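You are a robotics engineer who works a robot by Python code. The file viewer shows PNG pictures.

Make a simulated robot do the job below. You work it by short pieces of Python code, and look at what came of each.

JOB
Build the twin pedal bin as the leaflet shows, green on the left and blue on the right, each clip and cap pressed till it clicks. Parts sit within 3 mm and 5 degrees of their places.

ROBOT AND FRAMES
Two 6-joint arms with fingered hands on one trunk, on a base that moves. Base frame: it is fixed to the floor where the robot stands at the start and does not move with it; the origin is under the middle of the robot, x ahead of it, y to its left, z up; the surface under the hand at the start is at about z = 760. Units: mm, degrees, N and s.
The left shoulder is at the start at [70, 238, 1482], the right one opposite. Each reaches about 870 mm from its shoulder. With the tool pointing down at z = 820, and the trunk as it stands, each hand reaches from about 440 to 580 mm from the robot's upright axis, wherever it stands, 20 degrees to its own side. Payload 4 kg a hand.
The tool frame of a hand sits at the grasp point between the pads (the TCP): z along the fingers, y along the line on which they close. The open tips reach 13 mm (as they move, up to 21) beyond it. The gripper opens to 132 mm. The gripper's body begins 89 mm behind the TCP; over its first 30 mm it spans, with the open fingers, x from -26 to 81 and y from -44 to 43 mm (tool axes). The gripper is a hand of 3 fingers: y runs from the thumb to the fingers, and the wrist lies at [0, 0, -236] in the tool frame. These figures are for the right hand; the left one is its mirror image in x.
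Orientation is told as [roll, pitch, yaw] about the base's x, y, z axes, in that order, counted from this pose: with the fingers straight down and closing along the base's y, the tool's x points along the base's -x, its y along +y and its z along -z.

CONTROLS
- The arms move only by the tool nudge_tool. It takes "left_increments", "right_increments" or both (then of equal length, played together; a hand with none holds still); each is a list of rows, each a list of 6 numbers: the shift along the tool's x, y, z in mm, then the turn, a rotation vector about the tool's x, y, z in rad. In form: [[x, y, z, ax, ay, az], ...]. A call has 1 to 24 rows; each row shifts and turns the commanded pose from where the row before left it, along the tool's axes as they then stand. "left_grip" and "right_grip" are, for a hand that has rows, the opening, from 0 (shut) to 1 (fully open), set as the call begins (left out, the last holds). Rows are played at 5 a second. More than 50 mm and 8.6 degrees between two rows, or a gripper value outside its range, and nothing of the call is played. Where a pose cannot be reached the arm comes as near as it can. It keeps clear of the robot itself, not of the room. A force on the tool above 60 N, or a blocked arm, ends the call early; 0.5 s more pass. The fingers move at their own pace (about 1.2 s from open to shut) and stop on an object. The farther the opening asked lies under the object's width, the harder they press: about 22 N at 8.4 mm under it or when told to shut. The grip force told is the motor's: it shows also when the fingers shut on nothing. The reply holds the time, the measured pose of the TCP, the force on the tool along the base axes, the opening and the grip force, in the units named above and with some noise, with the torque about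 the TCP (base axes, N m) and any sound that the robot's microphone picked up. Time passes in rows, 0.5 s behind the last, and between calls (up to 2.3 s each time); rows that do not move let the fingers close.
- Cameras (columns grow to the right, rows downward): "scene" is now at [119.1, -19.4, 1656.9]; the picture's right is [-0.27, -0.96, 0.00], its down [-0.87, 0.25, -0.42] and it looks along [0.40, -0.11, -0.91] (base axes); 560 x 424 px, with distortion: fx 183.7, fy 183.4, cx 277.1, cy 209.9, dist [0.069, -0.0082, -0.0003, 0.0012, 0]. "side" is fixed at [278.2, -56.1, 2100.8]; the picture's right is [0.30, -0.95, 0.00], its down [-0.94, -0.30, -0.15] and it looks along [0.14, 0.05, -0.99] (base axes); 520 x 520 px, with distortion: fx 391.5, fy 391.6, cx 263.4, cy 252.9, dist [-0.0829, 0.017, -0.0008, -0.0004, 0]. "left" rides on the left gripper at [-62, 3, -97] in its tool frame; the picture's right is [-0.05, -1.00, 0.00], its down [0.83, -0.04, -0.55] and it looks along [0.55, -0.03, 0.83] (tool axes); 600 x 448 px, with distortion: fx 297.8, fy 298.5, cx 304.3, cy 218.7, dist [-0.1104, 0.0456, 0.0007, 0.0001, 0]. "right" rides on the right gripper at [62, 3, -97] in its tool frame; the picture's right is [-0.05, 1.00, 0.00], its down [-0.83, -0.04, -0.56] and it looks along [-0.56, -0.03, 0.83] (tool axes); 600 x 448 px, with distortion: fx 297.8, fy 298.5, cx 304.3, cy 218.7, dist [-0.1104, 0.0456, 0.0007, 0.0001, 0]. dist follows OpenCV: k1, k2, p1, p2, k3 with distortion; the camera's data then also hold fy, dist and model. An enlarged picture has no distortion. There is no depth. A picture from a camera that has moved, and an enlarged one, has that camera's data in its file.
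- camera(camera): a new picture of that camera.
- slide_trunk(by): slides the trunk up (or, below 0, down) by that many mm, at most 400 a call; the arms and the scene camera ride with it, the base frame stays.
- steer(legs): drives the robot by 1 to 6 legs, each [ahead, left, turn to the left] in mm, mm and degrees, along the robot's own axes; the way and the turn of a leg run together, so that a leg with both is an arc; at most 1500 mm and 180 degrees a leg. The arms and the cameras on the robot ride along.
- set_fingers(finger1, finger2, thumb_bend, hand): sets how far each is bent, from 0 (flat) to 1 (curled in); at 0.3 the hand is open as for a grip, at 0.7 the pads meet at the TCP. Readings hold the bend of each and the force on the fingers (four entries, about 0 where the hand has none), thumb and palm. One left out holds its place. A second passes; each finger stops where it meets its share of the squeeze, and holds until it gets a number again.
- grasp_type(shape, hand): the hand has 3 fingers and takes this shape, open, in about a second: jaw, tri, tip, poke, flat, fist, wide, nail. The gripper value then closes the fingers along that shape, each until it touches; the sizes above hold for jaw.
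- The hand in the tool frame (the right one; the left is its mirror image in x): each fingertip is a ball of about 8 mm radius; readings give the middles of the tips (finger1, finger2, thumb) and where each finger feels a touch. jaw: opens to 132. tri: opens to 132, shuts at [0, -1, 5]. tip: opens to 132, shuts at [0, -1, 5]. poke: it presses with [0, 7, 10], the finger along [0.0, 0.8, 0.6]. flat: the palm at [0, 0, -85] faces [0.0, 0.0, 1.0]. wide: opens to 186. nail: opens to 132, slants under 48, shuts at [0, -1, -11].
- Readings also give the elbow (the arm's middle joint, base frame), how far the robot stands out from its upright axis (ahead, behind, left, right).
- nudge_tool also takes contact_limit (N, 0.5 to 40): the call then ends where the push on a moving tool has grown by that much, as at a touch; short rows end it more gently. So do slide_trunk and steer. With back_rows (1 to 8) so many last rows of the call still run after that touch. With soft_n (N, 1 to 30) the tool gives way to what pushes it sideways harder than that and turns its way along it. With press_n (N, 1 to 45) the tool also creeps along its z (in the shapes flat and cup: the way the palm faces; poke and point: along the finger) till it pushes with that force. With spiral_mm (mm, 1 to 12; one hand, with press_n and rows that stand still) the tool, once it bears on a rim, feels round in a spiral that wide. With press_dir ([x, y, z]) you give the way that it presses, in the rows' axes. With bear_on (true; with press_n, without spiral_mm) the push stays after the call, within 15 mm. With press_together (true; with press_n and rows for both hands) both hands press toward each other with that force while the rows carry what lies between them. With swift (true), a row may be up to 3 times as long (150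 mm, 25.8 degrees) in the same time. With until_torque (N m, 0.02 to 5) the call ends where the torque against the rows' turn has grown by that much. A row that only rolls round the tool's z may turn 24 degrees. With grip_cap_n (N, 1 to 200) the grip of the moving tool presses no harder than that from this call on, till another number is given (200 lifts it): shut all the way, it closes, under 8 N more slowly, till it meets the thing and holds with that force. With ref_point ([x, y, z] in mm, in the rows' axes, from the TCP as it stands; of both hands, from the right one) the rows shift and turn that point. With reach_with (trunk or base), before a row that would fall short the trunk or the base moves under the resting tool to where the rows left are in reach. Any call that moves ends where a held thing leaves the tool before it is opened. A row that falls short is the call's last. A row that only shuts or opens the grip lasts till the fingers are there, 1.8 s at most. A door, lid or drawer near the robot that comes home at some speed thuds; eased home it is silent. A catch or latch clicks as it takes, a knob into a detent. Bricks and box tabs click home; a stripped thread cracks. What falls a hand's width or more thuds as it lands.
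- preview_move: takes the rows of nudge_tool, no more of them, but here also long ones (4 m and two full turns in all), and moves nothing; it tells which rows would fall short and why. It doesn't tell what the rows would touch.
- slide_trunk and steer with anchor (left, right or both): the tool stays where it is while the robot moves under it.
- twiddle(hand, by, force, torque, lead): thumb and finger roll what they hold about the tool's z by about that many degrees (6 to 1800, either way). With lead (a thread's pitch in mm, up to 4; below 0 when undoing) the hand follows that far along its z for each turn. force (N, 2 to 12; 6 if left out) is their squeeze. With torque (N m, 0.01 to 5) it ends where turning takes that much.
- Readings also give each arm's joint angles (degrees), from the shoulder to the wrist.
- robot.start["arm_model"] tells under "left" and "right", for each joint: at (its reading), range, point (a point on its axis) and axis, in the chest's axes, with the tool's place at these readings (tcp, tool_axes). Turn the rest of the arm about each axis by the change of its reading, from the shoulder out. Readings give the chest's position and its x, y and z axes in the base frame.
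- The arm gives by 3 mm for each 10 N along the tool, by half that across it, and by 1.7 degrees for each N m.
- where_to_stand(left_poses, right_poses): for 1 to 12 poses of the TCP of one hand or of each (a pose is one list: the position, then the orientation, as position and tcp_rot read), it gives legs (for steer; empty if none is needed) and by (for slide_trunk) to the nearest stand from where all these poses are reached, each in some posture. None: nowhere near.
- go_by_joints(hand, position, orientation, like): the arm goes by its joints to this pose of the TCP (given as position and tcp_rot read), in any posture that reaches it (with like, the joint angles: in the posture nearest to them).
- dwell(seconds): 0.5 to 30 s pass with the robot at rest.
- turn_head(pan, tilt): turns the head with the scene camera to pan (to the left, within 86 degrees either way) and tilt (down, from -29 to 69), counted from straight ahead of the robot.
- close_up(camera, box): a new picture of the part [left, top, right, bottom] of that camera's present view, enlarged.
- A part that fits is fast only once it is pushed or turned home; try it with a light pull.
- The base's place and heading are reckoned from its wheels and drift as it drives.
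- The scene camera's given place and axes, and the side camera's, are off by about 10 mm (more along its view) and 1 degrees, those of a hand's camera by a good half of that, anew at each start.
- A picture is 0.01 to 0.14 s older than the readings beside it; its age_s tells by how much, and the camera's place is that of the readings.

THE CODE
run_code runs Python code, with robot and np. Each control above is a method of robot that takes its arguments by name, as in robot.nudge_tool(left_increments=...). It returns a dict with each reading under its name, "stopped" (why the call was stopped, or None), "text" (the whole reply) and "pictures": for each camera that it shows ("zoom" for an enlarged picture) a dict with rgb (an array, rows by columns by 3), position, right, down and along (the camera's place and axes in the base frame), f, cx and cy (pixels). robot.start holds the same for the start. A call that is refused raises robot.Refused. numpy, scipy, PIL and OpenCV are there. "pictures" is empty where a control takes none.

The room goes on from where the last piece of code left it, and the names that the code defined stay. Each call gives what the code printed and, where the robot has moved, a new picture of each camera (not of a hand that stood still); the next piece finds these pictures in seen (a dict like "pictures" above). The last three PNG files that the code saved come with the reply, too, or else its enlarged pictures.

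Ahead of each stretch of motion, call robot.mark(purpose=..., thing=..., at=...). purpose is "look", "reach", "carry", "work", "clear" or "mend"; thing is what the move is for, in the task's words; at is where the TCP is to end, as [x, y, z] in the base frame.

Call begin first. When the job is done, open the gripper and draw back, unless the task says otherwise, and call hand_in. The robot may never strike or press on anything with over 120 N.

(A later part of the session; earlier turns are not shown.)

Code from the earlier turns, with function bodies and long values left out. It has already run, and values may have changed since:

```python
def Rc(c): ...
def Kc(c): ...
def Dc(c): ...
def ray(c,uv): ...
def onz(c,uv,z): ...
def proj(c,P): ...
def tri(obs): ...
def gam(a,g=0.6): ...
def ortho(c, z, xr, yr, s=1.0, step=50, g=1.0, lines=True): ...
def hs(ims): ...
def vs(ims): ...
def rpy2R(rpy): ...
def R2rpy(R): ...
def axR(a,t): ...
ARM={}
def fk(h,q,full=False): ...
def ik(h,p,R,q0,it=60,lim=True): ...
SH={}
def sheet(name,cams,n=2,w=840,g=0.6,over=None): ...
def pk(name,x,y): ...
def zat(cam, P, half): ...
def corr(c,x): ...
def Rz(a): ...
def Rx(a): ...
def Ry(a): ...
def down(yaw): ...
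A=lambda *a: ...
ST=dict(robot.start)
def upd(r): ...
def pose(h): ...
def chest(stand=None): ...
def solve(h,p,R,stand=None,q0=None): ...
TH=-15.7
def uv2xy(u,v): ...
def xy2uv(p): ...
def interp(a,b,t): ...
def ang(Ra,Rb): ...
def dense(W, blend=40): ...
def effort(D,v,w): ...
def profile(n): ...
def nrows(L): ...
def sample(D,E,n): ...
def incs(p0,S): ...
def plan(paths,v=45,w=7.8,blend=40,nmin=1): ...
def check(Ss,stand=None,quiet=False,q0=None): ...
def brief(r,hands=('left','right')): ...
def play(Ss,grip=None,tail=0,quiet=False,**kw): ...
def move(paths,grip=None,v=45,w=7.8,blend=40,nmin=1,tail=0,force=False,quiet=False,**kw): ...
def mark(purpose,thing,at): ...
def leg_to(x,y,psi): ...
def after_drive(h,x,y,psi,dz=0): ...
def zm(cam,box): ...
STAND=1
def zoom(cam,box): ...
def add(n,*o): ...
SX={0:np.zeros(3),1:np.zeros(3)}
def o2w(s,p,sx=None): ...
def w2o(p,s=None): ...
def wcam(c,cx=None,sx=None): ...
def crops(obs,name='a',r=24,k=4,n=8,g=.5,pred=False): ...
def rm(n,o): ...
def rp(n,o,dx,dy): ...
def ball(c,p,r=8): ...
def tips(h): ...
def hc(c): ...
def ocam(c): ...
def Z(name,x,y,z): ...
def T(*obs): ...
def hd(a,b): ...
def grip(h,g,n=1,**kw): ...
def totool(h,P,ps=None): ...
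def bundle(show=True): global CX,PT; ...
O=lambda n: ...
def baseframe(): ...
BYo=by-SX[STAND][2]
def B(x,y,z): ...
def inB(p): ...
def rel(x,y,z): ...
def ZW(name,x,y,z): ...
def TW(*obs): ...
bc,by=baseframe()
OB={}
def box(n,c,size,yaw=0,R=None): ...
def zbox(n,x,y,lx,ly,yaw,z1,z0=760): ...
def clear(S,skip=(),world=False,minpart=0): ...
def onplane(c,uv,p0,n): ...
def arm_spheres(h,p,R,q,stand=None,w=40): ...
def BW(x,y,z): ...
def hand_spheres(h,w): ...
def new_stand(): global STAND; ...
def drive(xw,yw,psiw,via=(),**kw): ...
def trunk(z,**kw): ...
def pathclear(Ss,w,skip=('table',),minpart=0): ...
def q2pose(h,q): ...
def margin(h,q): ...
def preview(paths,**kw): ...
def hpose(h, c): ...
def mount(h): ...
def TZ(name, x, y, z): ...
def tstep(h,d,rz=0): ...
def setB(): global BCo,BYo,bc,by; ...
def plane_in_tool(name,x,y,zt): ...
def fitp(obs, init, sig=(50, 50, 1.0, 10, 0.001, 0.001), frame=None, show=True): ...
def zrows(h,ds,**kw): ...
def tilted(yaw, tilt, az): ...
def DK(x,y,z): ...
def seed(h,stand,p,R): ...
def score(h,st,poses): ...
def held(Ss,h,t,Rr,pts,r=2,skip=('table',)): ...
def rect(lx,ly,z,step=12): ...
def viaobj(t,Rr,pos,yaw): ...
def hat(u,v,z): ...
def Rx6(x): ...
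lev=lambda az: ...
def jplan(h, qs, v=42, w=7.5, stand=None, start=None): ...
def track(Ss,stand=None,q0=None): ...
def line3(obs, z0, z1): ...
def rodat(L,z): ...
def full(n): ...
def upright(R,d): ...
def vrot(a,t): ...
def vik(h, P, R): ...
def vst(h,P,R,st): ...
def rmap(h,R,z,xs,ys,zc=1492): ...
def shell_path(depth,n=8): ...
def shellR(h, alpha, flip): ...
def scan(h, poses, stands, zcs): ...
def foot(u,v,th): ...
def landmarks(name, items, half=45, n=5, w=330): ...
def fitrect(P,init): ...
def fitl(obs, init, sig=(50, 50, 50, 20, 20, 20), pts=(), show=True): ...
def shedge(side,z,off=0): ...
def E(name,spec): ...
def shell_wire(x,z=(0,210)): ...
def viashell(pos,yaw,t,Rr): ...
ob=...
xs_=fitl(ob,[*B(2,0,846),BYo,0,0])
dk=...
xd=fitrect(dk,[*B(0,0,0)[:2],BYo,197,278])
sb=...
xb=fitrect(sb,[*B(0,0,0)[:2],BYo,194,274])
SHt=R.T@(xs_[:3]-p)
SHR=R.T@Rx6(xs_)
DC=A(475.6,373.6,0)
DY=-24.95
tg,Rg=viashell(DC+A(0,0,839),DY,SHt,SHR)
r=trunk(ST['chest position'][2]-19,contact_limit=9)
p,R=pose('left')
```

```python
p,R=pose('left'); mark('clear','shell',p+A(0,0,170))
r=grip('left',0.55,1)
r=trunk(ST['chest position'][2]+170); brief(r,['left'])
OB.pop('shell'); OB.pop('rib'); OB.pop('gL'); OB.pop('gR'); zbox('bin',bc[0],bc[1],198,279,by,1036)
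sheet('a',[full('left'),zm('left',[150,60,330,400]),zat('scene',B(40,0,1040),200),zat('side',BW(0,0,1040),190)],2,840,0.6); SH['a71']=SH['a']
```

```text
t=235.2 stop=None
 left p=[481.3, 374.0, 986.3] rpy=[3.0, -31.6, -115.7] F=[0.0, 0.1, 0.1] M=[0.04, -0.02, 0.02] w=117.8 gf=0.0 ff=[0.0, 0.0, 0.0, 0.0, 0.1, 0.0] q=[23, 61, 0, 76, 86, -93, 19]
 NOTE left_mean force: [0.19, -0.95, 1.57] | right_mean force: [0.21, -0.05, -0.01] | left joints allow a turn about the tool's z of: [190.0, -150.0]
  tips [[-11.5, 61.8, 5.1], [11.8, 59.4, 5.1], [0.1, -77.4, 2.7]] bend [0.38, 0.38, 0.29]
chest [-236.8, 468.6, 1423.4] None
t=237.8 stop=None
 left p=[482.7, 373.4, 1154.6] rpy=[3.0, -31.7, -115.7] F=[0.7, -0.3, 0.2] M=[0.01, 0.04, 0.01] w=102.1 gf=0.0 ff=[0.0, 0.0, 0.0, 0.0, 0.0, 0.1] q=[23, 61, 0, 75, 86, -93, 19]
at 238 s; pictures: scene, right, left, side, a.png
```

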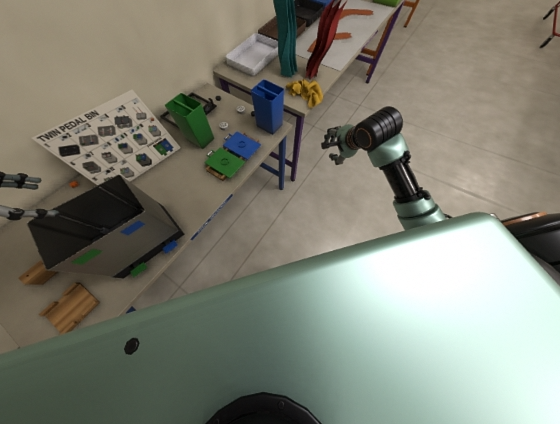

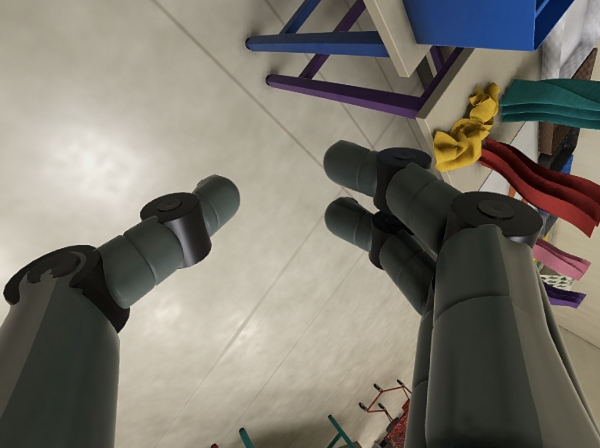

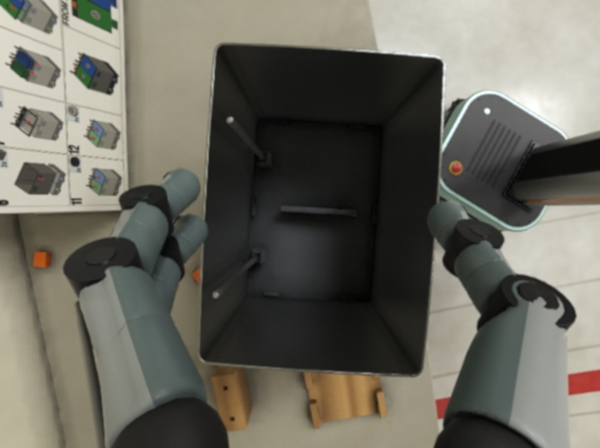

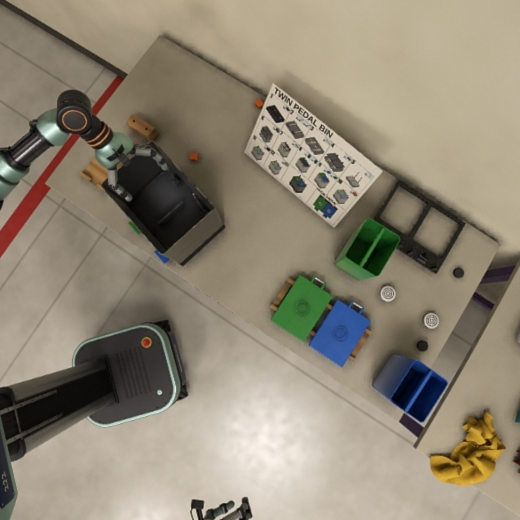

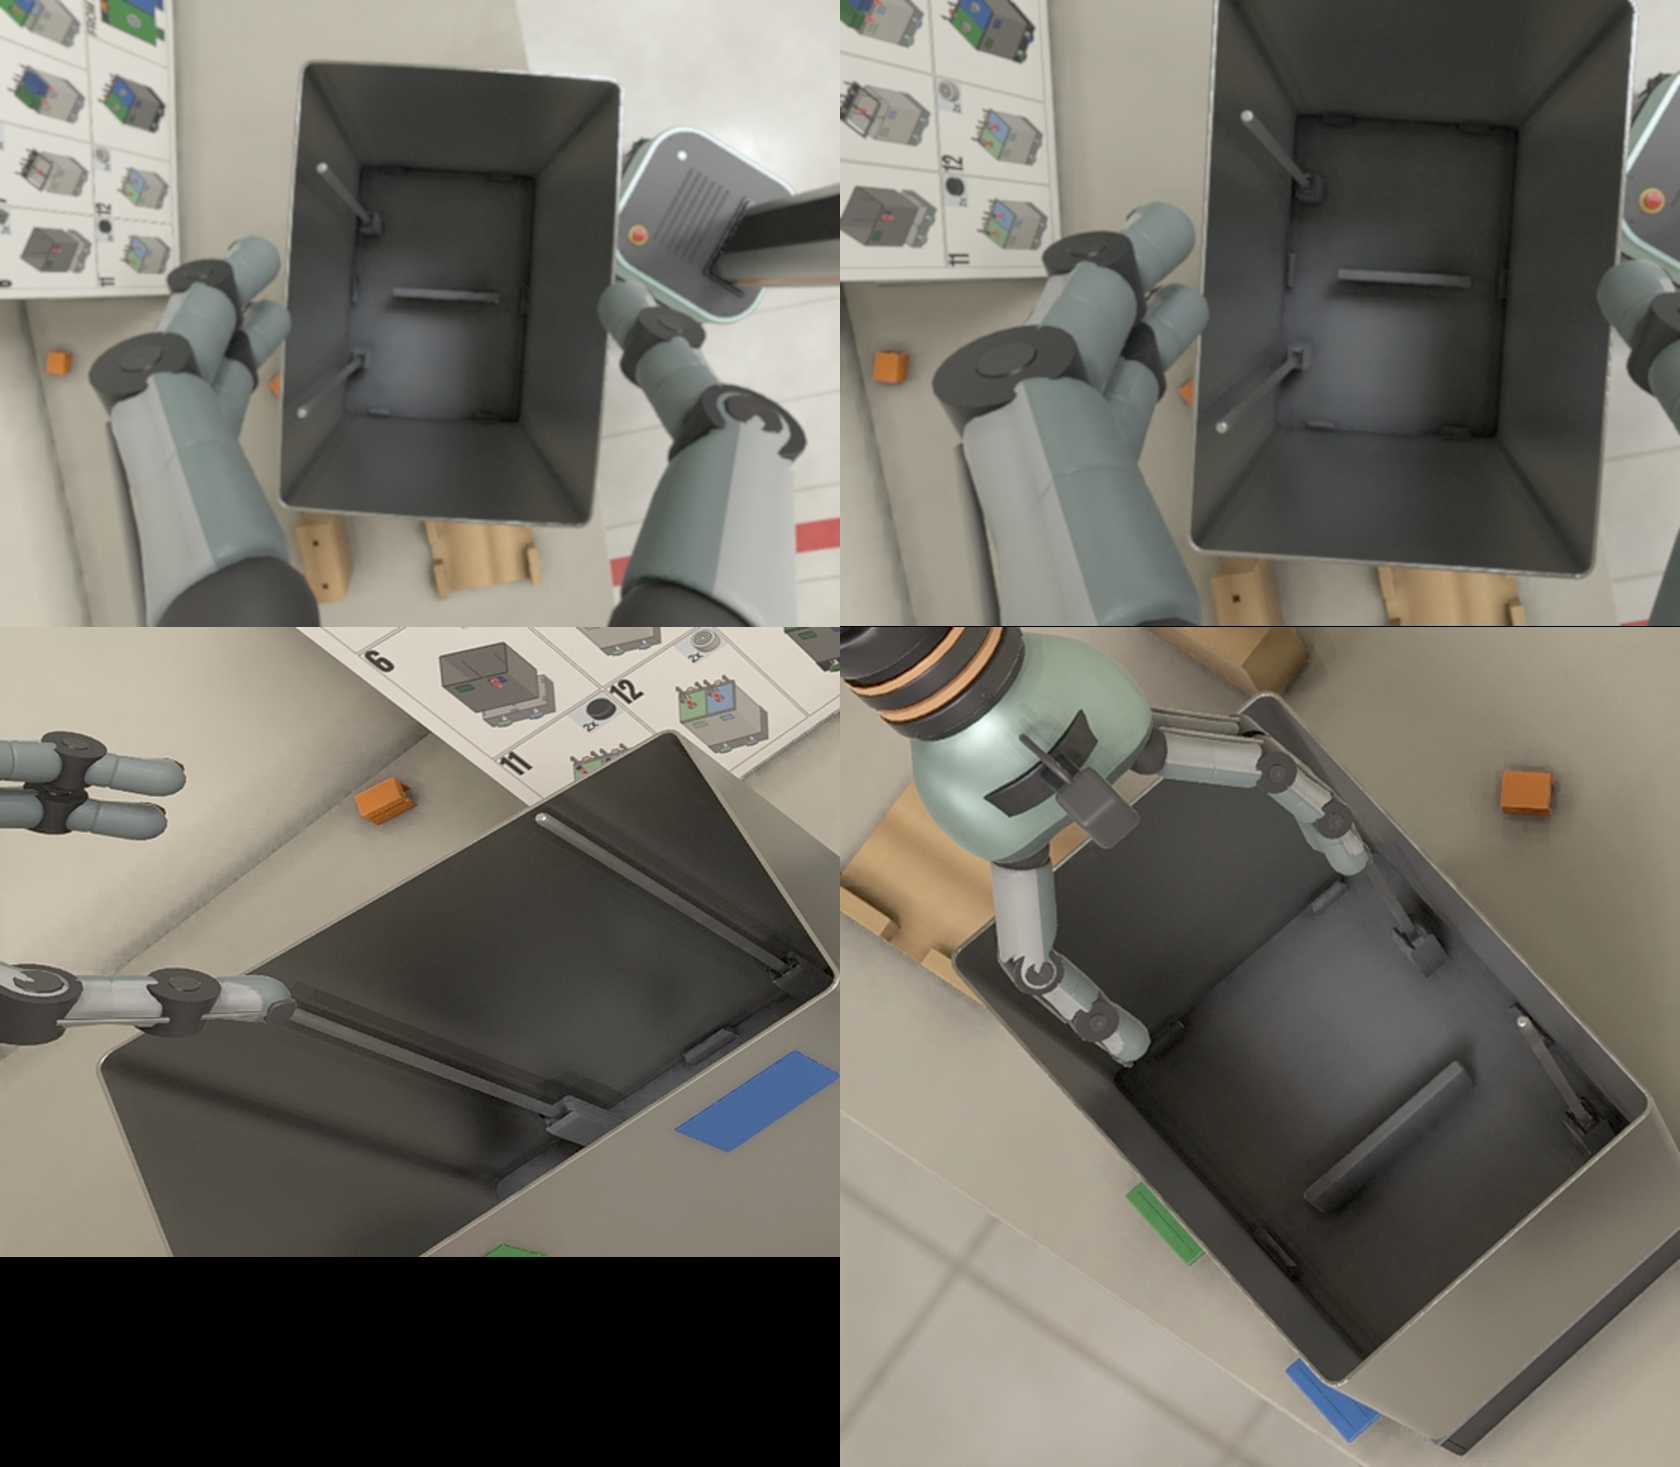

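```python
rR,e=T(('a71',1247,116),('a71',542,818),('a71',1523,1023)); print('rodR',inB(rR),np.round(e,1))
rL=Z('a71',1222,428,rR[2]); print('rodL',inB(rL),inB(Z('a71',1247,116,rR[2])))
ob=E('a71',[(shedge('back',210,1),[(1216,30),(1192,520),(299,100),(1290,712),(1625,1068),(640,746),(130,1038)]),(shedge('front',210,1),[(1634,30),(1594,540),(620,120),(1305,1360),(975,985),(810,1008),(440,1245)]),(shedge('left',210,1),[(1230,552),(1560,577),(1000,918),(112,1100)]),(shedge('right',210,1),[(340,63),(590,79),(1625,1137),(1365,1367),(700,770),(825,960)])])
xs_=fitl(ob,[*B(0,0,825.5),BYo,0,0],sig=(50,50,50,20,.01,.01)); print(inB(xs_[:3]),xs_[3]-BYo)
fc=A(707,-465,778)
sheet('a',[zat('side',fc,190)],1,1300,0.45); SH['a72']=SH['a']
```

```text
rodR [  78.53  -70.39 1043.01] [1.3 0.6 1.4]
rodL [  84.85   74.59 1043.01] [  79.37  -69.44 1043.01]
fit [475.75 373.71 823.42 -25.5   -0.     0.  ] +- [0.22 0.24 0.34 0.09 0.01 0.01] 
 res [0.2, -0.0, 0.8, -1.5, -0.1, 0.8, 1.9, 0.2, 0.6, 0.7, -2.4, -0.7, -1.8, 0.3, -0.4, -1.8, 0.6, 0.0, -0.6, -0.7, 2.5, 2.4, 0.2, -0.4]
[  1.3    0.7  823.42] -0.5769628638080988
at 238 s; pictures: a.png
```

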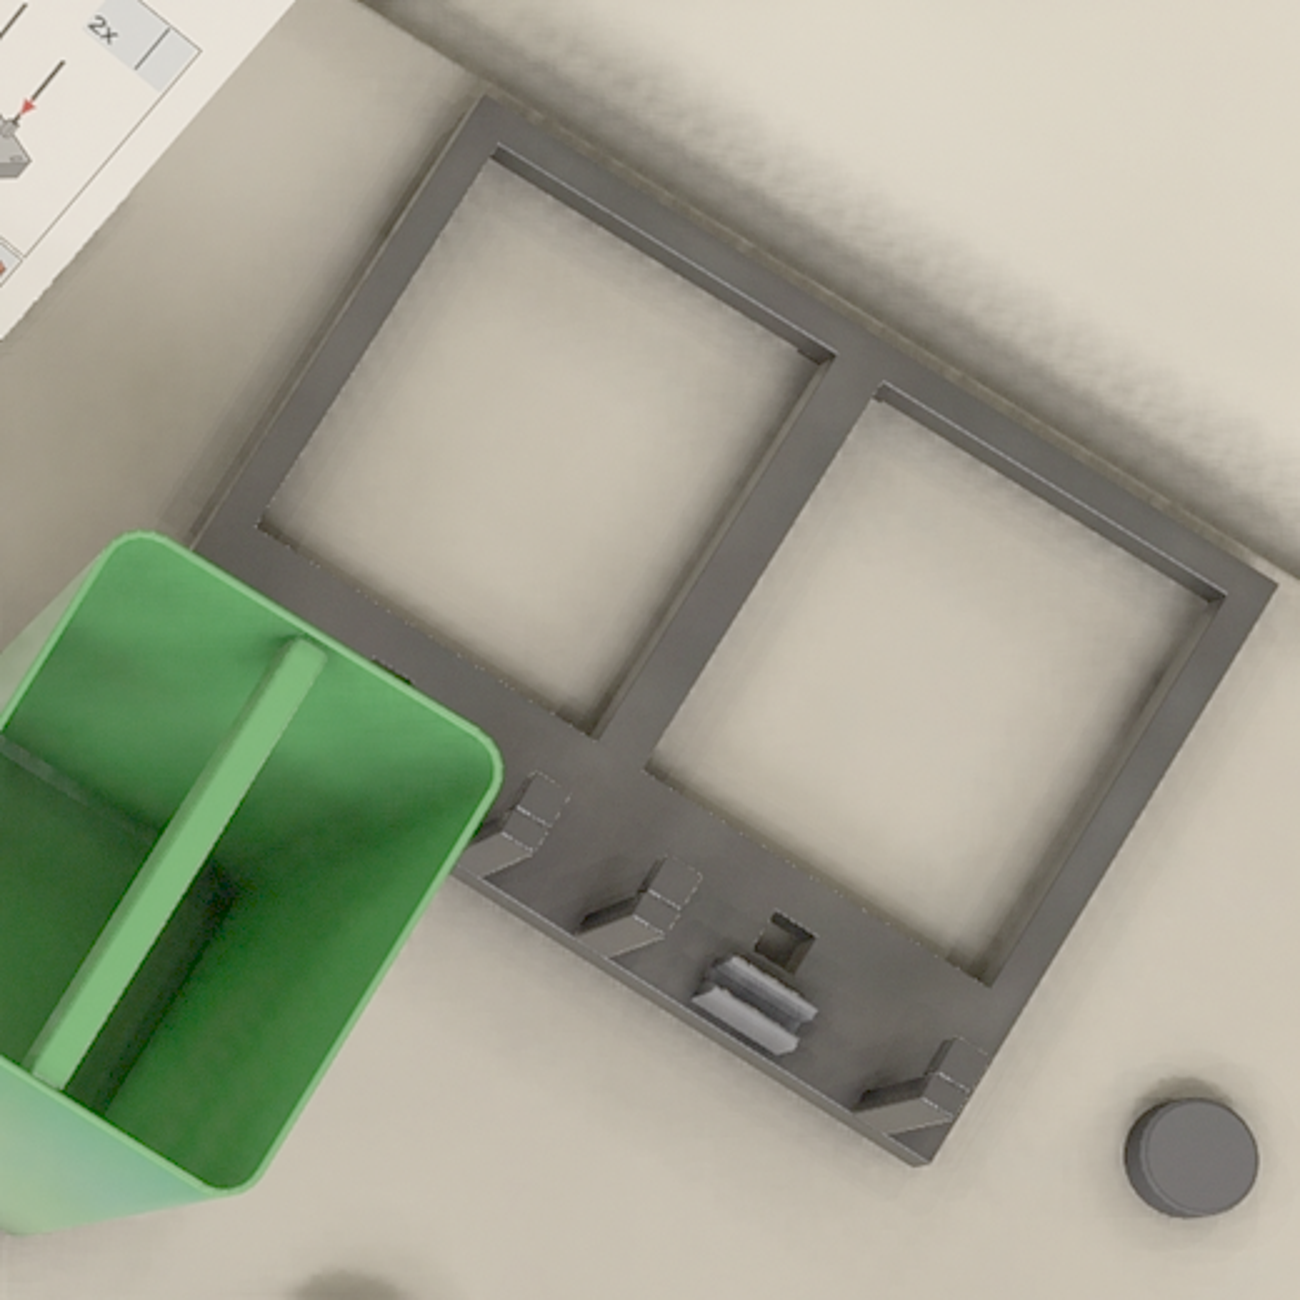

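```python
hc_=ZW('a72',783,942,778); print(hc_)
for o in ((778,911),(817,935),(794,972),(755,950)): print(ZW('a72',*o,778))
FL,FR,NR=[ZW('a72',*o,778) for o in ((486,97),(1278,585),(931,1161))]
ex=(NR-FR)/np.linalg.norm(NR-FR); ey=np.cross(A(0,0,1),ex); fo=(FL+FR)/2
print(np.linalg.norm(FL-FR),np.linalg.norm(NR-FR),hd(FR,NR),hd(FL,FR))
for n,o in dict(hole=(783,942),w1=(497,145),w2=(836,355),w3=(599,738),w4=(258,524),w5=(883,382),w6=(1226,596),w7=(990,986),w8=(646,769),NR=(931,1161)).items():
    P=ZW('a72',*o,778)-fo; print(n,round(P@ex,1),round(P@ey,1))
sheet('a',[zat('side',hc_,45),zat('scene',w2o(hc_),120)],2,840,0.4)
sheet('b',[zm('left',[0,0,140,110]),zm('left',[0,90,140,200])],2,840,0.8)
```

```text
[ 627.81 -513.03  778.  ]
[ 636.43 -509.17  778.  ]
[ 633.07 -522.15  778.  ]
[ 620.06 -518.52  778.  ]
[ 622.82 -505.7   778.  ]
278.8121332770486 210.25042067531055 164.82369641201464 -105.16014521771838
hole 177.5 69.5
w1 11.4 -128.7
w2 11.6 -8.3
w3 154.2 -8.1
w4 154.3 -128.2
w5 11.0 7.9
w6 11.6 128.0
w7 154.8 127.8
w8 154.6 8.5
NR 210.2 139.4
at 238 s; pictures: a.png, b.png
```

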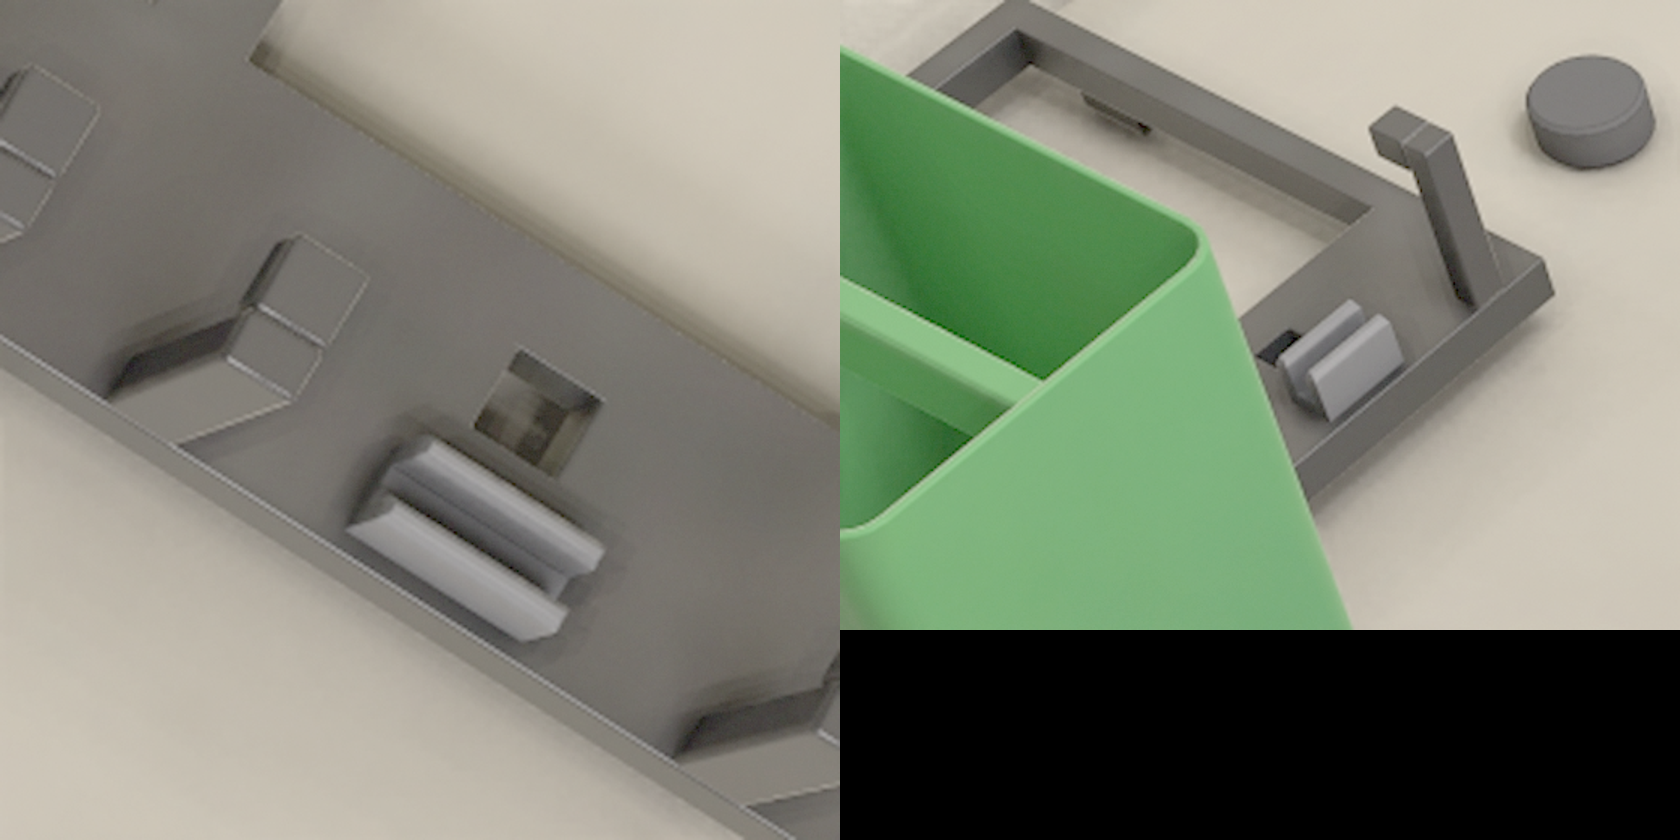

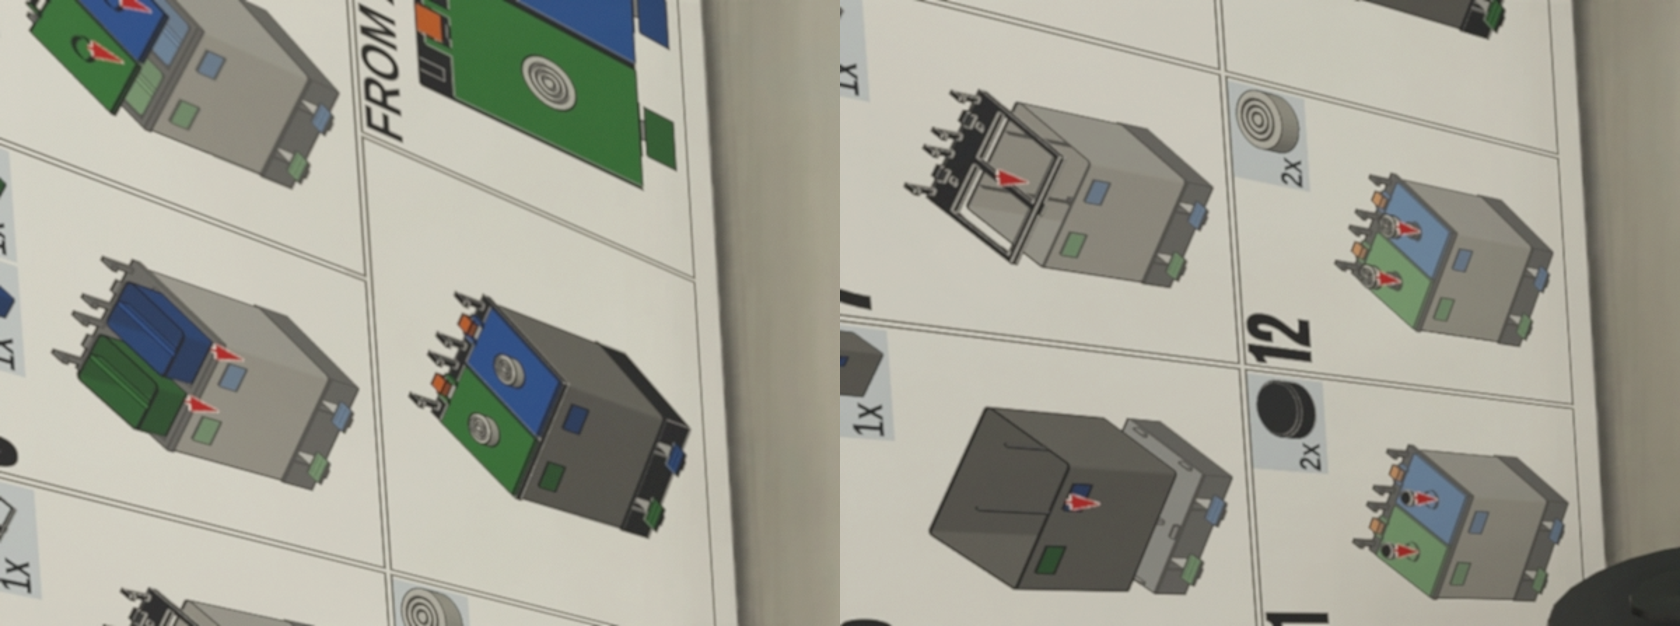

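```python
FO=fo+99*ex; FO[2]=778; FY=hd(FR,NR); gF=FO+32*ex; gF[2]=774; print(FO,FY,gF,xy2uv(gF))
def stw(u,v,th,zc): return (*uv2xy(u,v),th+TH,zc)
def armclear(h,p,R,st,w=40,skip=('table',),b=0,minpart=2):
    q,mg=vst(h,p,R,st); return clear(arm_spheres(h,p,R,q[0,b],st,w),skip,world=True,minpart=minpart),np.round(q[0,b]).astype(int).tolist()
stands=[(u,v,th) for u in (60,85,110) for v in range(-250,351,25) for th in range(-10,61,5)]
for yaw in (FY,FY-180):
  for zc in (1200,1280,1340):
    M=scan('right',[(gF,down(yaw))],stands,[zc])[:,0,0]; o=np.argsort(-M)[:4]
    print(round(yaw),zc,[(stands[i],round(M[i])) for i in o],armclear('right',gF,down(yaw),stw(*stands[o[0]],zc),skip=('table','frame')))
stands=[(u,v,th) for u in range(-350,121,25) for v in range(100,800,25) for th in range(-10,61,5)]
for yaw in (by,by-180):
    poses=[(BW(32,0,1085),down(yaw)),(BW(32,0,1038),down(yaw))]
    M=scan('right',poses,stands,[1492,1492])[:,:,0].min(1)
    for th in (0,15,30,45,60):
        i=max((i for i,s in enumerate(stands) if s[2]==th),key=lambda i:M[i]); print(round(yaw),stands[i],round(M[i]),end=' | ')
    print()
```

```text
[ 721.74 -466.49  778.  ] 164.82369641201464 [ 690.86 -458.11  774.  ] [ 789.05 -254.08]
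165 1200 [((85, 150, 25), 26), ((60, 100, 30), 25), ((60, 75, 30), 25), ((110, 175, 20), 25)] ([('gb', (-5, 4)), ('wall', (78, 2)), ('leaf', (161, 3))], [33, 49, 0, 44, 39, -89, 82])
165 1280 [((85, 25, 30), 32), ((60, -50, 35), 32), ((110, 75, 25), 31), ((60, -100, 40), 31)] ([('gb', (51, 4)), ('wall', (78, 2)), ('bb', (133, 5))], [23, 41, 0, 51, 38, -83, 95])
165 1340 [((110, -50, 35), 38), ((85, -175, 45), 38), ((85, -250, 50), 37), ((110, -175, 45), 37)] ([('gb', (69, 4)), ('wall', (78, 2)), ('bb', (127, 5))], [14, 38, 0, 57, 38, -77, 104])
-15 1200 [((85, 150, 25), 26), ((60, 100, 30), 25), ((60, 75, 30), 25), ((110, 175, 20), 25)] ([('gb', (-5, 4)), ('wall', (121, 3)), ('leaf', (161, 3))], [33, 49, 0, 44, 39, -89, -98])
-15 1280 [((85, 25, 30), 32), ((60, -50, 35), 32), ((110, 75, 25), 31), ((60, -100, 40), 31)] ([('gb', (51, 4)), ('wall', (121, 3)), ('bb', (133, 5))], [23, 41, 0, 51, 38, -83, -85])
-15 1340 [((110, -50, 35), 38), ((85, -175, 45), 38), ((85, -250, 50), 37), ((110, -175, 45), 37)] ([('gb', (58, 2)), ('wall', (119, 3)), ('bb', (127, 5))], [14, 38, 0, 57, 38, -77, -76])
-28 (-250, 750, 0) 18 | -28 (-100, 775, 15) 19 | -28 (-325, 775, 30) 22 | -28 (-325, 550, 45) 21 | -28 (-325, 350, 60) 21 | 
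-208 (-250, 750, 0) 18 | -208 (-100, 775, 15) 19 | -208 (-325, 775, 30) 22 | -208 (-325, 550, 45) 21 | -208 (-325, 350, 60) 21 |
at 238 s; pictures: none, as the robot has not moved
```

```python
poses=[(BW(32,0,1075),down(by)),(BW(32,0,1038),down(by))]
for th in (40,50,60):
    us=list(range(-350,-49,50)); vs_=list(range(100,501,50)); stands=[(u,v,th) for u in us for v in vs_]
    M=scan('right',poses,stands,[1492,1492])[:,:,0].min(1).reshape(len(us),-1); print('th',th,vs_)
    for u,row in zip(us,M): print(u,np.round(row).astype(int))
for s in [(100,-25,35),(90,-50,38),(100,0,35),(90,-25,40)]:
    for zc in (1340,1380,1410):
        st=stw(*s,zc); print(s,zc,np.round(scan('right',[(gF,down(FY)),(gF+A(0,0,120),down(FY))],[s],[zc,zc])[0,:,0]),armclear('right',gF,down(FY),st,skip=('table','frame')))
x0,y0,h0=ST['robot x, y, heading']
for h in ARM: print(h,Rz(-h0)@(pose(h)[0]-A(x0,y0,0)))
```

```text
th 40 [100, 150, 200, 250, 300, 350, 400, 450, 500]
-350 [-99 -99 -99 -99 -99   9  19  17  17]
-300 [-99 -99 -99   3  17  13  11  11  13]
-250 [-99 -99  15  14  10   7   6   8  12]
-200 [-99  11  11   8   4   2   3   5  12]
-150 [ 4  3  5  4  0 -1 -1  3 13]
-100 [-3 -4 -3 -1 -2 -4 -4  1 14]
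-50 [-12 -13 -13  -9  -4  -6  -6  -2  13]
th 50 [100, 150, 200, 250, 300, 350, 400, 450, 500]
-350 [-99 -99 -99 -13  20  17  17  19  22]
-300 [-99 -99  15  15  13  12  14  19  14]
-250 [-99  19  13   9   8   9  13  20   3]
-200 [ 18  12   7   4   4   6  13  15 -17]
-150 [ 12   7   3   0   0   4  12  10 -18]
-100 [  5   4   0  -3  -3   0  10   7 -19]
-50 [ -3  -3  -2  -4  -6  -4   6  10 -18]
th 60 [100, 150, 200, 250, 300, 350, 400, 450, 500]
-350 [-99 -99   5  20  19  21  16   5 -12]
-300 [-99  19  16  15  17  21   8 -17 -25]
-250 [ 19  13  11  11  15  17  -8 -22 -32]
-200 [ 12   8   7   8  14  13 -17 -24 -30]
-150 [  7   4   3   5  12  12 -16 -26 -34]
-100 [  4   0  -1   1   8  15 -16 -25 -32]
-50 [  1  -2  -4  -3   3  13 -14 -22 -29]
(100, -25, 35) 1340 [33. 23.] ([('gb', (66, 4)), ('wall', (78, 2)), ('bb', (147, 5))], [15, 40, 0, 51, 40, -75, 100])
(100, -25, 35) 1380 [19. 27.] ([('gb', (67, 4)), ('wall', (78, 2)), ('leaf', (161, 3))], [22, 36, 0, 37, 36, -68, 94])
(100, -25, 35) 1410 [-11.  31.] ([('gb', (73, 4)), ('wall', (78, 2)), ('leaf', (161, 3))], [36, 33, 0, 10, 32, -56, 84])
(90, -50, 38) 1340 [33. 21.] ([('gb', (69, 4)), ('wall', (78, 2)), ('bb', (142, 5))], [14, 41, 0, 51, 41, -75, 102])
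(90, -50, 38) 1380 [19. 26.] ([('gb', (69, 4)), ('wall', (78, 2)), ('leaf', (161, 3))], [21, 37, 0, 37, 37, -68, 96])
(90, -50, 38) 1410 [-11.  30.] ([('gb', (74, 4)), ('wall', (78, 2)), ('leaf', (161, 3))], [36, 34, 0, 10, 33, -56, 86])
(100, 0, 35) 1340 [31. 19.] ([('gb', (65, 4)), ('wall', (78, 2)), ('bb', (160, 5))], [15, 42, 0, 49, 42, -74, 97])
(100, 0, 35) 1380 [16. 25.] ([('gb', (66, 4)), ('wall', (78, 2)), ('leaf', (161, 3))], [22, 38, 0, 34, 38, -66, 91])
(100, 0, 35) 1410 [-11.  28.] ([('gb', (72, 4)), ('wall', (78, 2)), ('leaf', (161, 3))], [34, 35, 0, 10, 35, -56, 81])
(90, -25, 40) 1340 [30. 12.] ([('gb', (69, 4)), ('wall', (78, 2)), ('bb', (154, 5))], [9, 46, 0, 51, 48, -72, 101])
(90, -25, 40) 1380 [18. 19.] ([('gb', (69, 4)), ('wall', (78, 2)), ('leaf', (161, 3))], [17, 41, 0, 36, 44, -66, 94])
(90, -25, 40) 1410 [-12.  24.] ([('gb', (74, 4)), ('wall', (78, 2)), ('leaf', (161, 3))], [33, 37, 0, 10, 38, -56, 83])
left [ 523.54  508.83 1154.6 ]
right [ 520.49 -327.59 1099.1 ]
at 238 s; pictures: none, as the robot has not moved
```

```python
def go(u,v,th,purpose,thing,h,via=(),**kw):
    tx,ty=uv2xy(u,v); tpsi=th+TH; pt_=w2o(A(tx,ty,0))
    mark(purpose,thing,after_drive(h,pt_[0],pt_[1],tpsi-SX[STAND][2]))
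    r=drive(tx,ty,tpsi,via=[(*uv2xy(a,b),c+TH) for a,b,c in via],**kw); print('stand uv',xy2uv(o2w(STAND,rel(0,0,0))),ST['robot x, y, heading'][2]+SX[STAND][2]-TH); return r
def drivecheck(u,v,th,w=60,extra=None,skip=('table',)):
    # arms as they are, along the arc
    x0,y0,h0=ST['robot x, y, heading']; tx,ty=uv2xy(u,v); pt_=w2o(A(tx,ty,0)); L=leg_to(pt_[0],pt_[1],th+TH-SX[STAND][2]); t=np.radians(L[2]); worst={}
    S={h:arm_spheres(h,*pose(h),np.array(ST[h+'_joint angles']),None,w) for h in ARM}
    if extra is not None: S['held']=np.c_[extra,np.ones(len(extra)),np.zeros(len(extra))]
    for k in np.linspace(0,1,25):
        a=t*k; V=np.array([[np.sin(a),-(1-np.cos(a))],[1-np.cos(a),np.sin(a)]])/t if abs(t)>1e-4 else np.eye(2)*k
        d=Rz(h0)@np.r_[V@L[:2],0]
        for h,s in S.items():
            s2=s.copy(); s2[:,:3]=(s[:,:3]-A(x0,y0,0))@Rz(L[2]*k).T+A(x0,y0,0)+d
            for n,(dd,part) in clear(s2,skip):
                if (h,n) not in worst or dd<worst[h,n][0]: worst[h,n]=(dd,part,round(k,2))
    print('drive clearance',sorted(worst.items(),key=lambda x:x[1][0])[:5])
drivecheck(95,-35,36)
r=go(95,-35,36,'reach','top frame','right')
landmarks('a73',[('scene',n) for n in ('leafTL','leafTR','leafBR','frFarL','frFarR','cap1','cap2','filt1','filt2')]+[('right',n) for n in ('leafBR','leafb','leafg','frFarL','frFarR','cap1','gring')],n=4,w=420)
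```

```text
drive clearance [(('right', 'gb'), (89, 0, np.float64(0.79))), (('right', 'leaf'), (98, 0, np.float64(1.0))), (('left', 'rodL'), (100, 0, np.float64(0.08))), (('left', 'bin'), (101, 0, np.float64(0.0))), (('left', 'rodR'), (121, 0, np.float64(0.0)))]
legs [[488.8, -451.7, 75.4]] -> [106.4, -52.5, 22.1]
t=242.0 stop=None
 left p=[398.1, 616.0, 1155.5] rpy=[2.9, -31.7, -41.7] F=[-0.1, 0.8, -0.3] M=[0.01, 0.03, 0.0] w=102.1 gf=0.2 ff=[0.1, 0.0, 0.0, 0.2, 0.1, 0.1] q=[23, 61, 0, 75, 86, -93, 19]
 right p=[713.6, -156.7, 1099.4] rpy=[34.9, -0.1, -68.1] F=[0.3, -0.1, 0.3] M=[-0.03, 0.0, -0.01] w=31.4 gf=0.1 ff=[0.0, 0.0, 0.0, 0.0, 0.0, 0.0] q=[2, 33, 0, 124, 27, -87, 18]
 NOTE cut short: leg 1
stand uv [103.85 -37.51] 34.3648168583413
out of view right cap1
out of view right gring
at 242 s; pictures: scene, right, left, side, a.png
```

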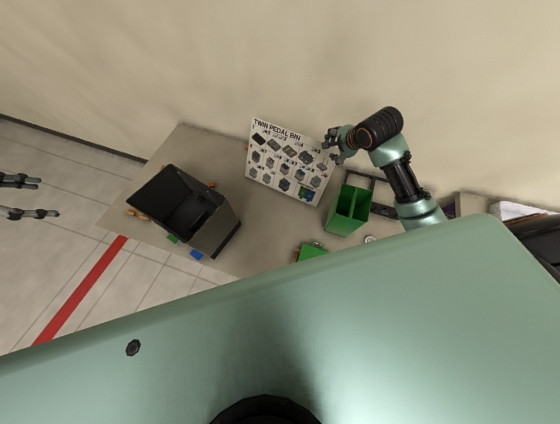

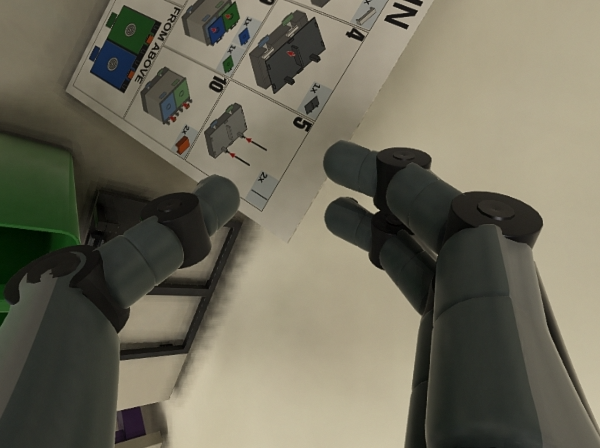

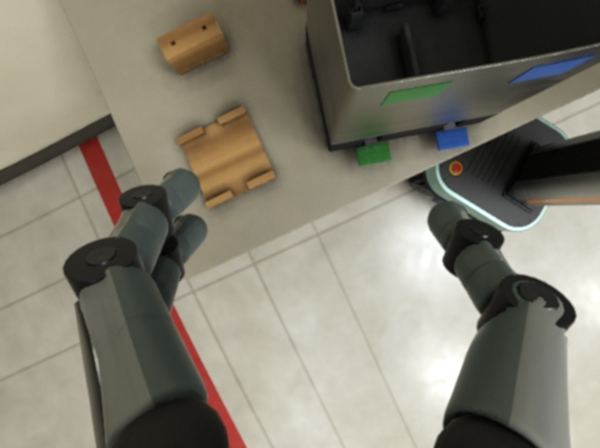

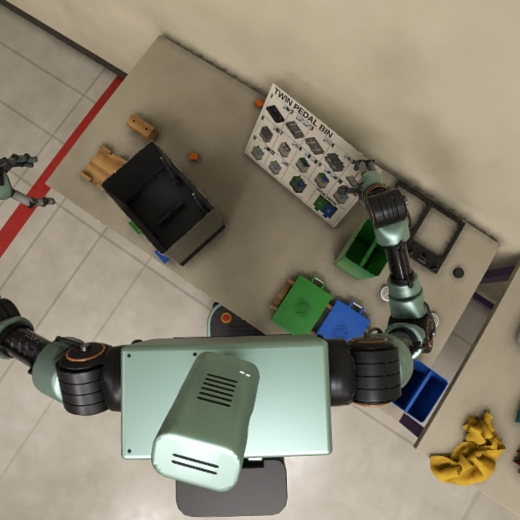

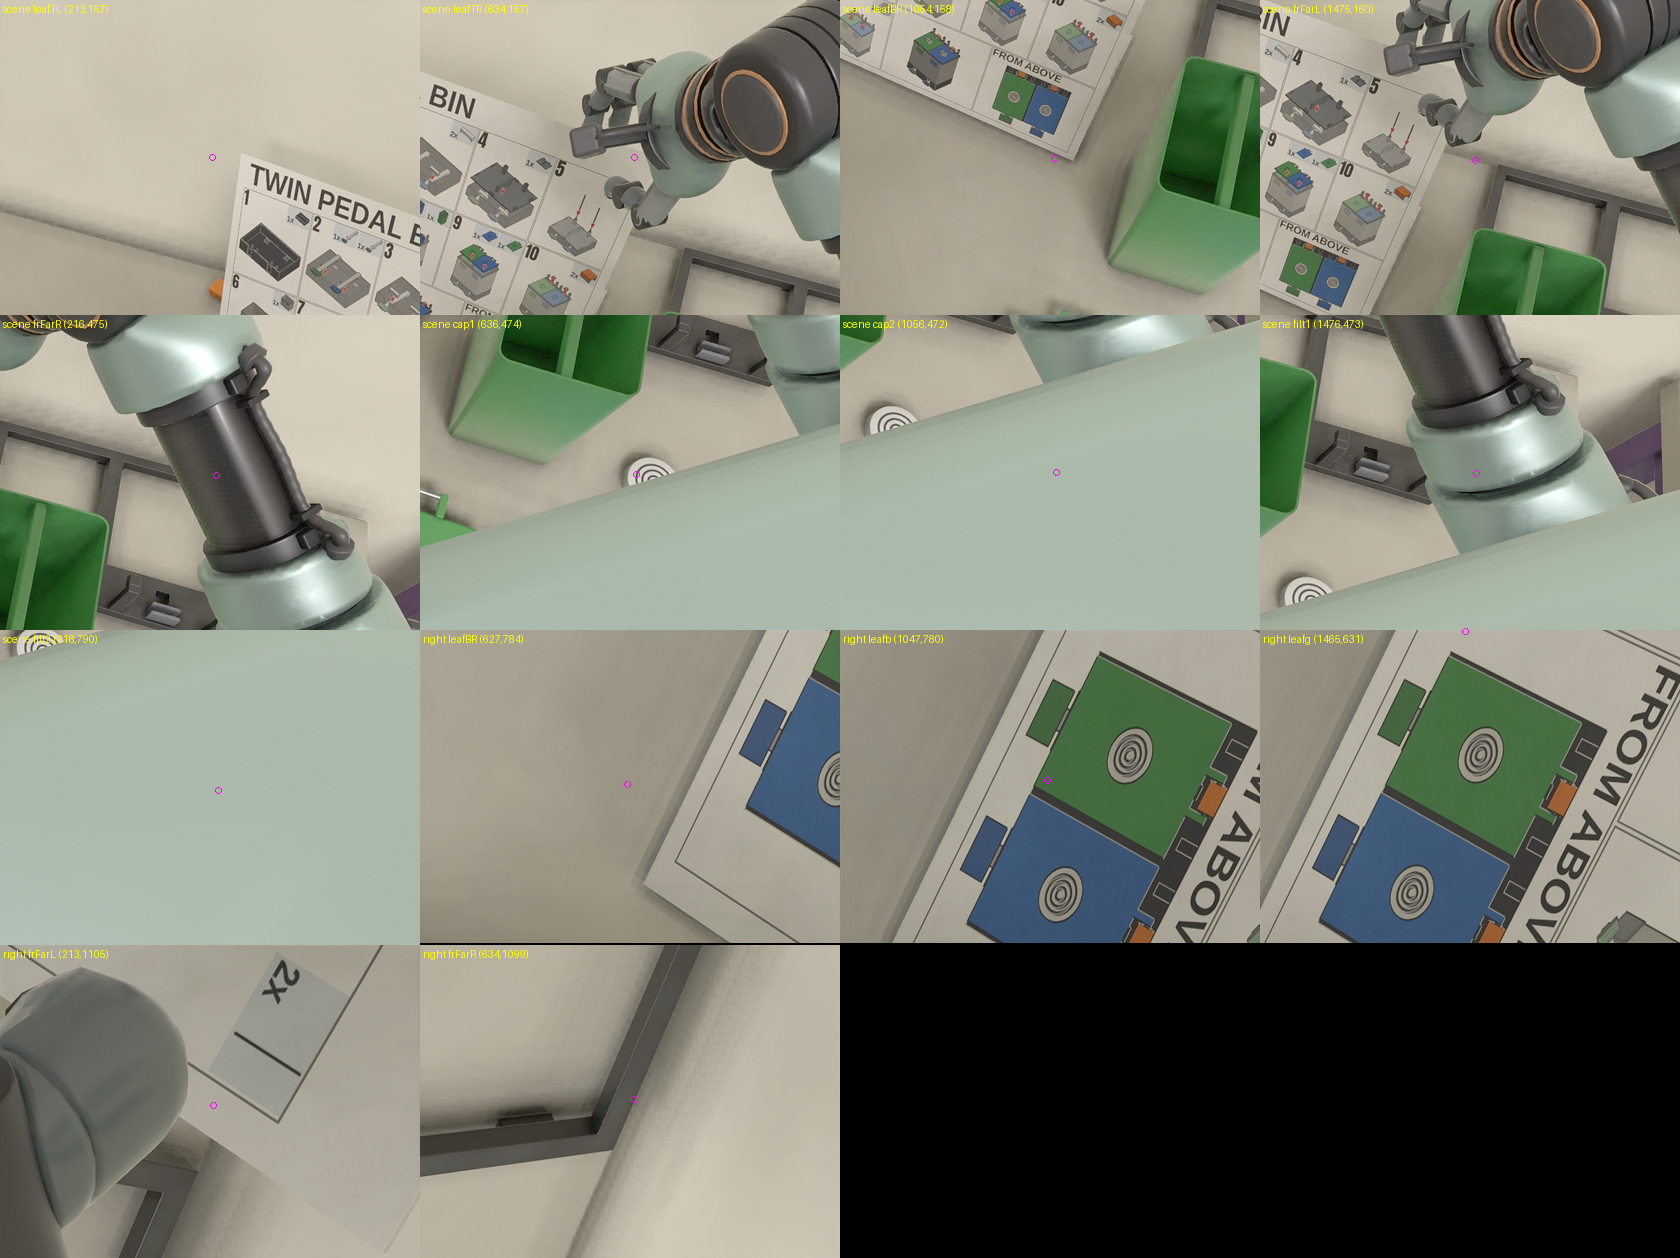

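```python
print(r['text'][-900:]); print({k:r[k] for k in r if 'cut' in k or 'stop' in k})
for n,o in dict(leafTL=[(241,153)],leafBR=[(1074,159),(644,884)],frFarL=[(1502,165),(198,1171)],frFarR=[(614,1148)],cap1=[(654,477)],leafb=[(1060,894),(1013+32,110)],leafg=[(1130,756),(1013,97)]).items():
    for x in o: add(n,('a73',)+x)
bundle(); setB(); print(xy2uv(o2w(STAND,rel(0,0,0))),ST['robot x, y, heading'][2]+SX[STAND][2]-TH)
```

```text
[11.2, 58.8, 4.5], [0.0, -60.5, 3.9]]
left_joint angles: [23.0, 60.7, 0.0, 75.4, 86.3, -93.4, 18.8]
left_elbow: [59.6, 488.6, 1289.2]
right_position: [713.6, -156.7, 1099.4]
right_tcp_rot: [34.9, -0.1, -68.1]
right_force: [0.3, -0.1, 0.3]
right_moment: [-0.03, 0.0, -0.01]
right_gripper_width: 31.4
right_grasp_force: 0.1
right_shape: jaw
right_bend: [0.6, 0.61, 0.61]
right_finger forces: [0.0, 0.0, 0.0, 0.0, 0.0, 0.0]
right_fingertips: [[12.5, 24.0, 5.1], [-11.6, 24.1, 5.4], [0.5, -24.2, 4.9]]
right_joint angles: [2.3, 32.9, 0.0, 124.2, 26.9, -87.2, 18.0]
right_elbow: [361.3, -391.4, 1158.4]
trunk travel left (down, up): [-869.0, 71.0]
robot x, y, heading: [106.4, -52.5, 22.1]
stands out: [594.0, 261.0, 668.0, 485.0]
chest position: [109.1, -48.6, 1422.0]
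chest axes: [[0.926, 0.3775, -0.0027], [-0.3775, 0.926, -0.0002], [0.0024, 0.0012, 1.0]]
head pan, tilt: [-15.9, 65.3]
cut short: leg 1
{'stopped': None, 'cut short': 'leg 1'}
side [-4.98 -3.59  3.62 -0.54 -0.37 -0.79] +- [1.6  1.68 0.85 0.07 0.06 0.06]
scene [ 5.65 -5.02 -3.45  0.11 -0.59  0.15] +- [0.83 1.03 0.71 0.06 0.05 0.05]
left [ -6.56  -2.79 -12.79   0.03   0.3    0.44] +- [0.41 0.47 0.48 0.07 0.06 0.05]
right [7.51 4.23 9.17 0.33 0.26 0.28] +- [0.53 0.69 0.74 0.11 0.09 0.08]
stand 6 [-20.54  -0.24  -2.21] rms 0.80 pose noise max [0.49 0.38 0.67 0.07 0.06 0.07]
 outlier ('leafb', ('a18', 516, 129)) [3.05 0.59]
 outlier ('deckBL', ('a27', 152, 326)) [-0.53  4.1 ]
 outlier ('blkFR', ('b0', 1439, 428)) [-0.95 -3.49]
 outlier ('lugB', ('a30', 447, 57)) [0.34 3.21]
 outlier ('cap1', ('a73', 654, 477)) [0.97 4.59]
 outlier ('frFarL', ('a73', 1502, 165)) [-7.   -1.97]
 outlier ('leafTL', ('a17', 174, 58)) [-0.63 -2.99]
 outlier ('bring', ('a2', 1239, 953)) [1.36 3.96]
[ 96.93 -27.54] 35.58827149592881
at 242 s; pictures: none, as the robot has not moved
```

```python
rm('cap1',('a73',654,477)); rm('frFarL',('a73',1502,165))
dpsi=-SX[STAND][2]; g=w2o(gF); Rg=down(FY+dpsi); p,R=pose('right')
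W={'right':[(A(g[0]+5,g[1]+20,1030),interp((p,R),(g,Rg),.8)[1],90),(g+A(0,0,66),Rg)]}
Ss=preview(W,v=46,w=8); track(Ss); pathclear(Ss,40)
print(np.round([s[0] for s in Ss['right']]).T)
```

```text
right rows 19 margins [21, 21, 22, 24, 25, 27, 25, 23, 20, 19, 17, 17, 18, 20, 24, 29, 34, 31, 26] dq 12 q [ 19.  38.   0.  44.  38. -72.  97.]
every row is in reach
right joints
 [[  3.   2.   1.   0.  -0.  -1.  -1.  -1.  -1.  -1.  -1.  -0.   1.   2.   5.   8.  13.  17.  19.]
 [ 33.  36.  39.  42.  45.  48.  51.  53.  56.  57.  59.  59.  58.  56.  52.  47.  42.  40.  38.]
 [123. 123. 122. 120. 119. 117. 115. 112. 110. 106. 103.  98.  93.  87.  80.  70.  59.  49.  44.]
 [ 27.  27.  28.  30.  32.  34.  36.  39.  42.  44.  47.  49.  49.  49.  47.  44.  41.  39.  38.]
 [-88. -87. -87. -87. -87. -87. -87. -86. -86. -86. -85. -85. -86. -85. -84. -82. -78. -74. -72.]
 [ 20.  28.  37.  45.  53.  60.  67.  74.  80.  85.  90.  94.  97.  99. 100. 100.  99.  98.  97.]]
right clearance [('frame', (46, 0, 18)), ('leaf', (62, 0, 4)), ('wall', (78, 2, 18)), ('gb', (85, 0, 5))]
[[ 714.  715.  717.  718.  719.  721.  722.  723.  725.  726.  727.  728.  729.  730.  730.  729.  728.  727.  727.]
 [-164. -182. -201. -221. -240. -259. -279. -298. -317. -337. -355. -373. -390. -406. -419. -425. -430. -433. -434.]
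 [1097. 1093. 1087. 1082. 1077. 1072. 1067. 1061. 1056. 1051. 1043. 1033. 1018.  998.  968.  924.  880.  852.  840.]]
at 242 s; pictures: scene, side
```

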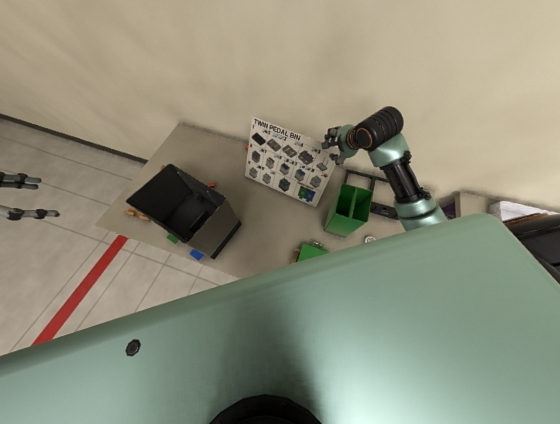

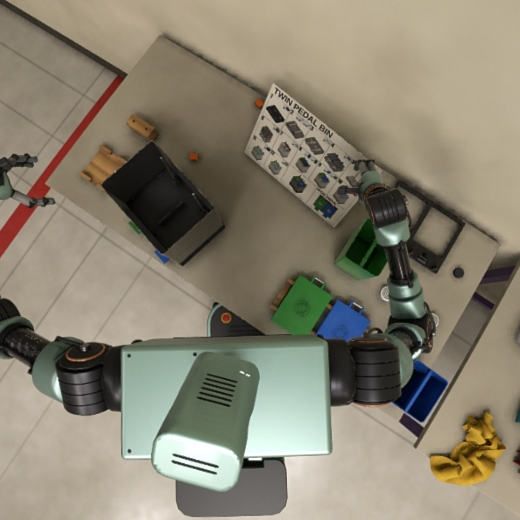

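```python
mark('reach','top frame',g+A(0,0,66))
r=play(Ss,grip={'right':0.30})
sheet('a',[full('right'),zm('right',[150,180,450,404]),zm('right',[150,0,450,224]),zat('side',gF,150)],2,840,0.5); SH['a74']=SH['a']
```

```text
t=246.3 stop=None
 right p=[725.6, -436.8, 841.4] rpy=[0.0, 0.0, 167.0] F=[0.9, 0.2, -0.3] M=[0.05, 0.04, 0.04] w=38.8 gf=0.0 ff=[0.0, 0.0, 0.0, 0.1, 0.0, 0.0] q=[18, 39, 0, 46, 39, -72, 98]
 NOTE right joints allow a turn about the tool's z of: [70.0, -270.0]
at 246 s; pictures: scene, right, side, a.png
```

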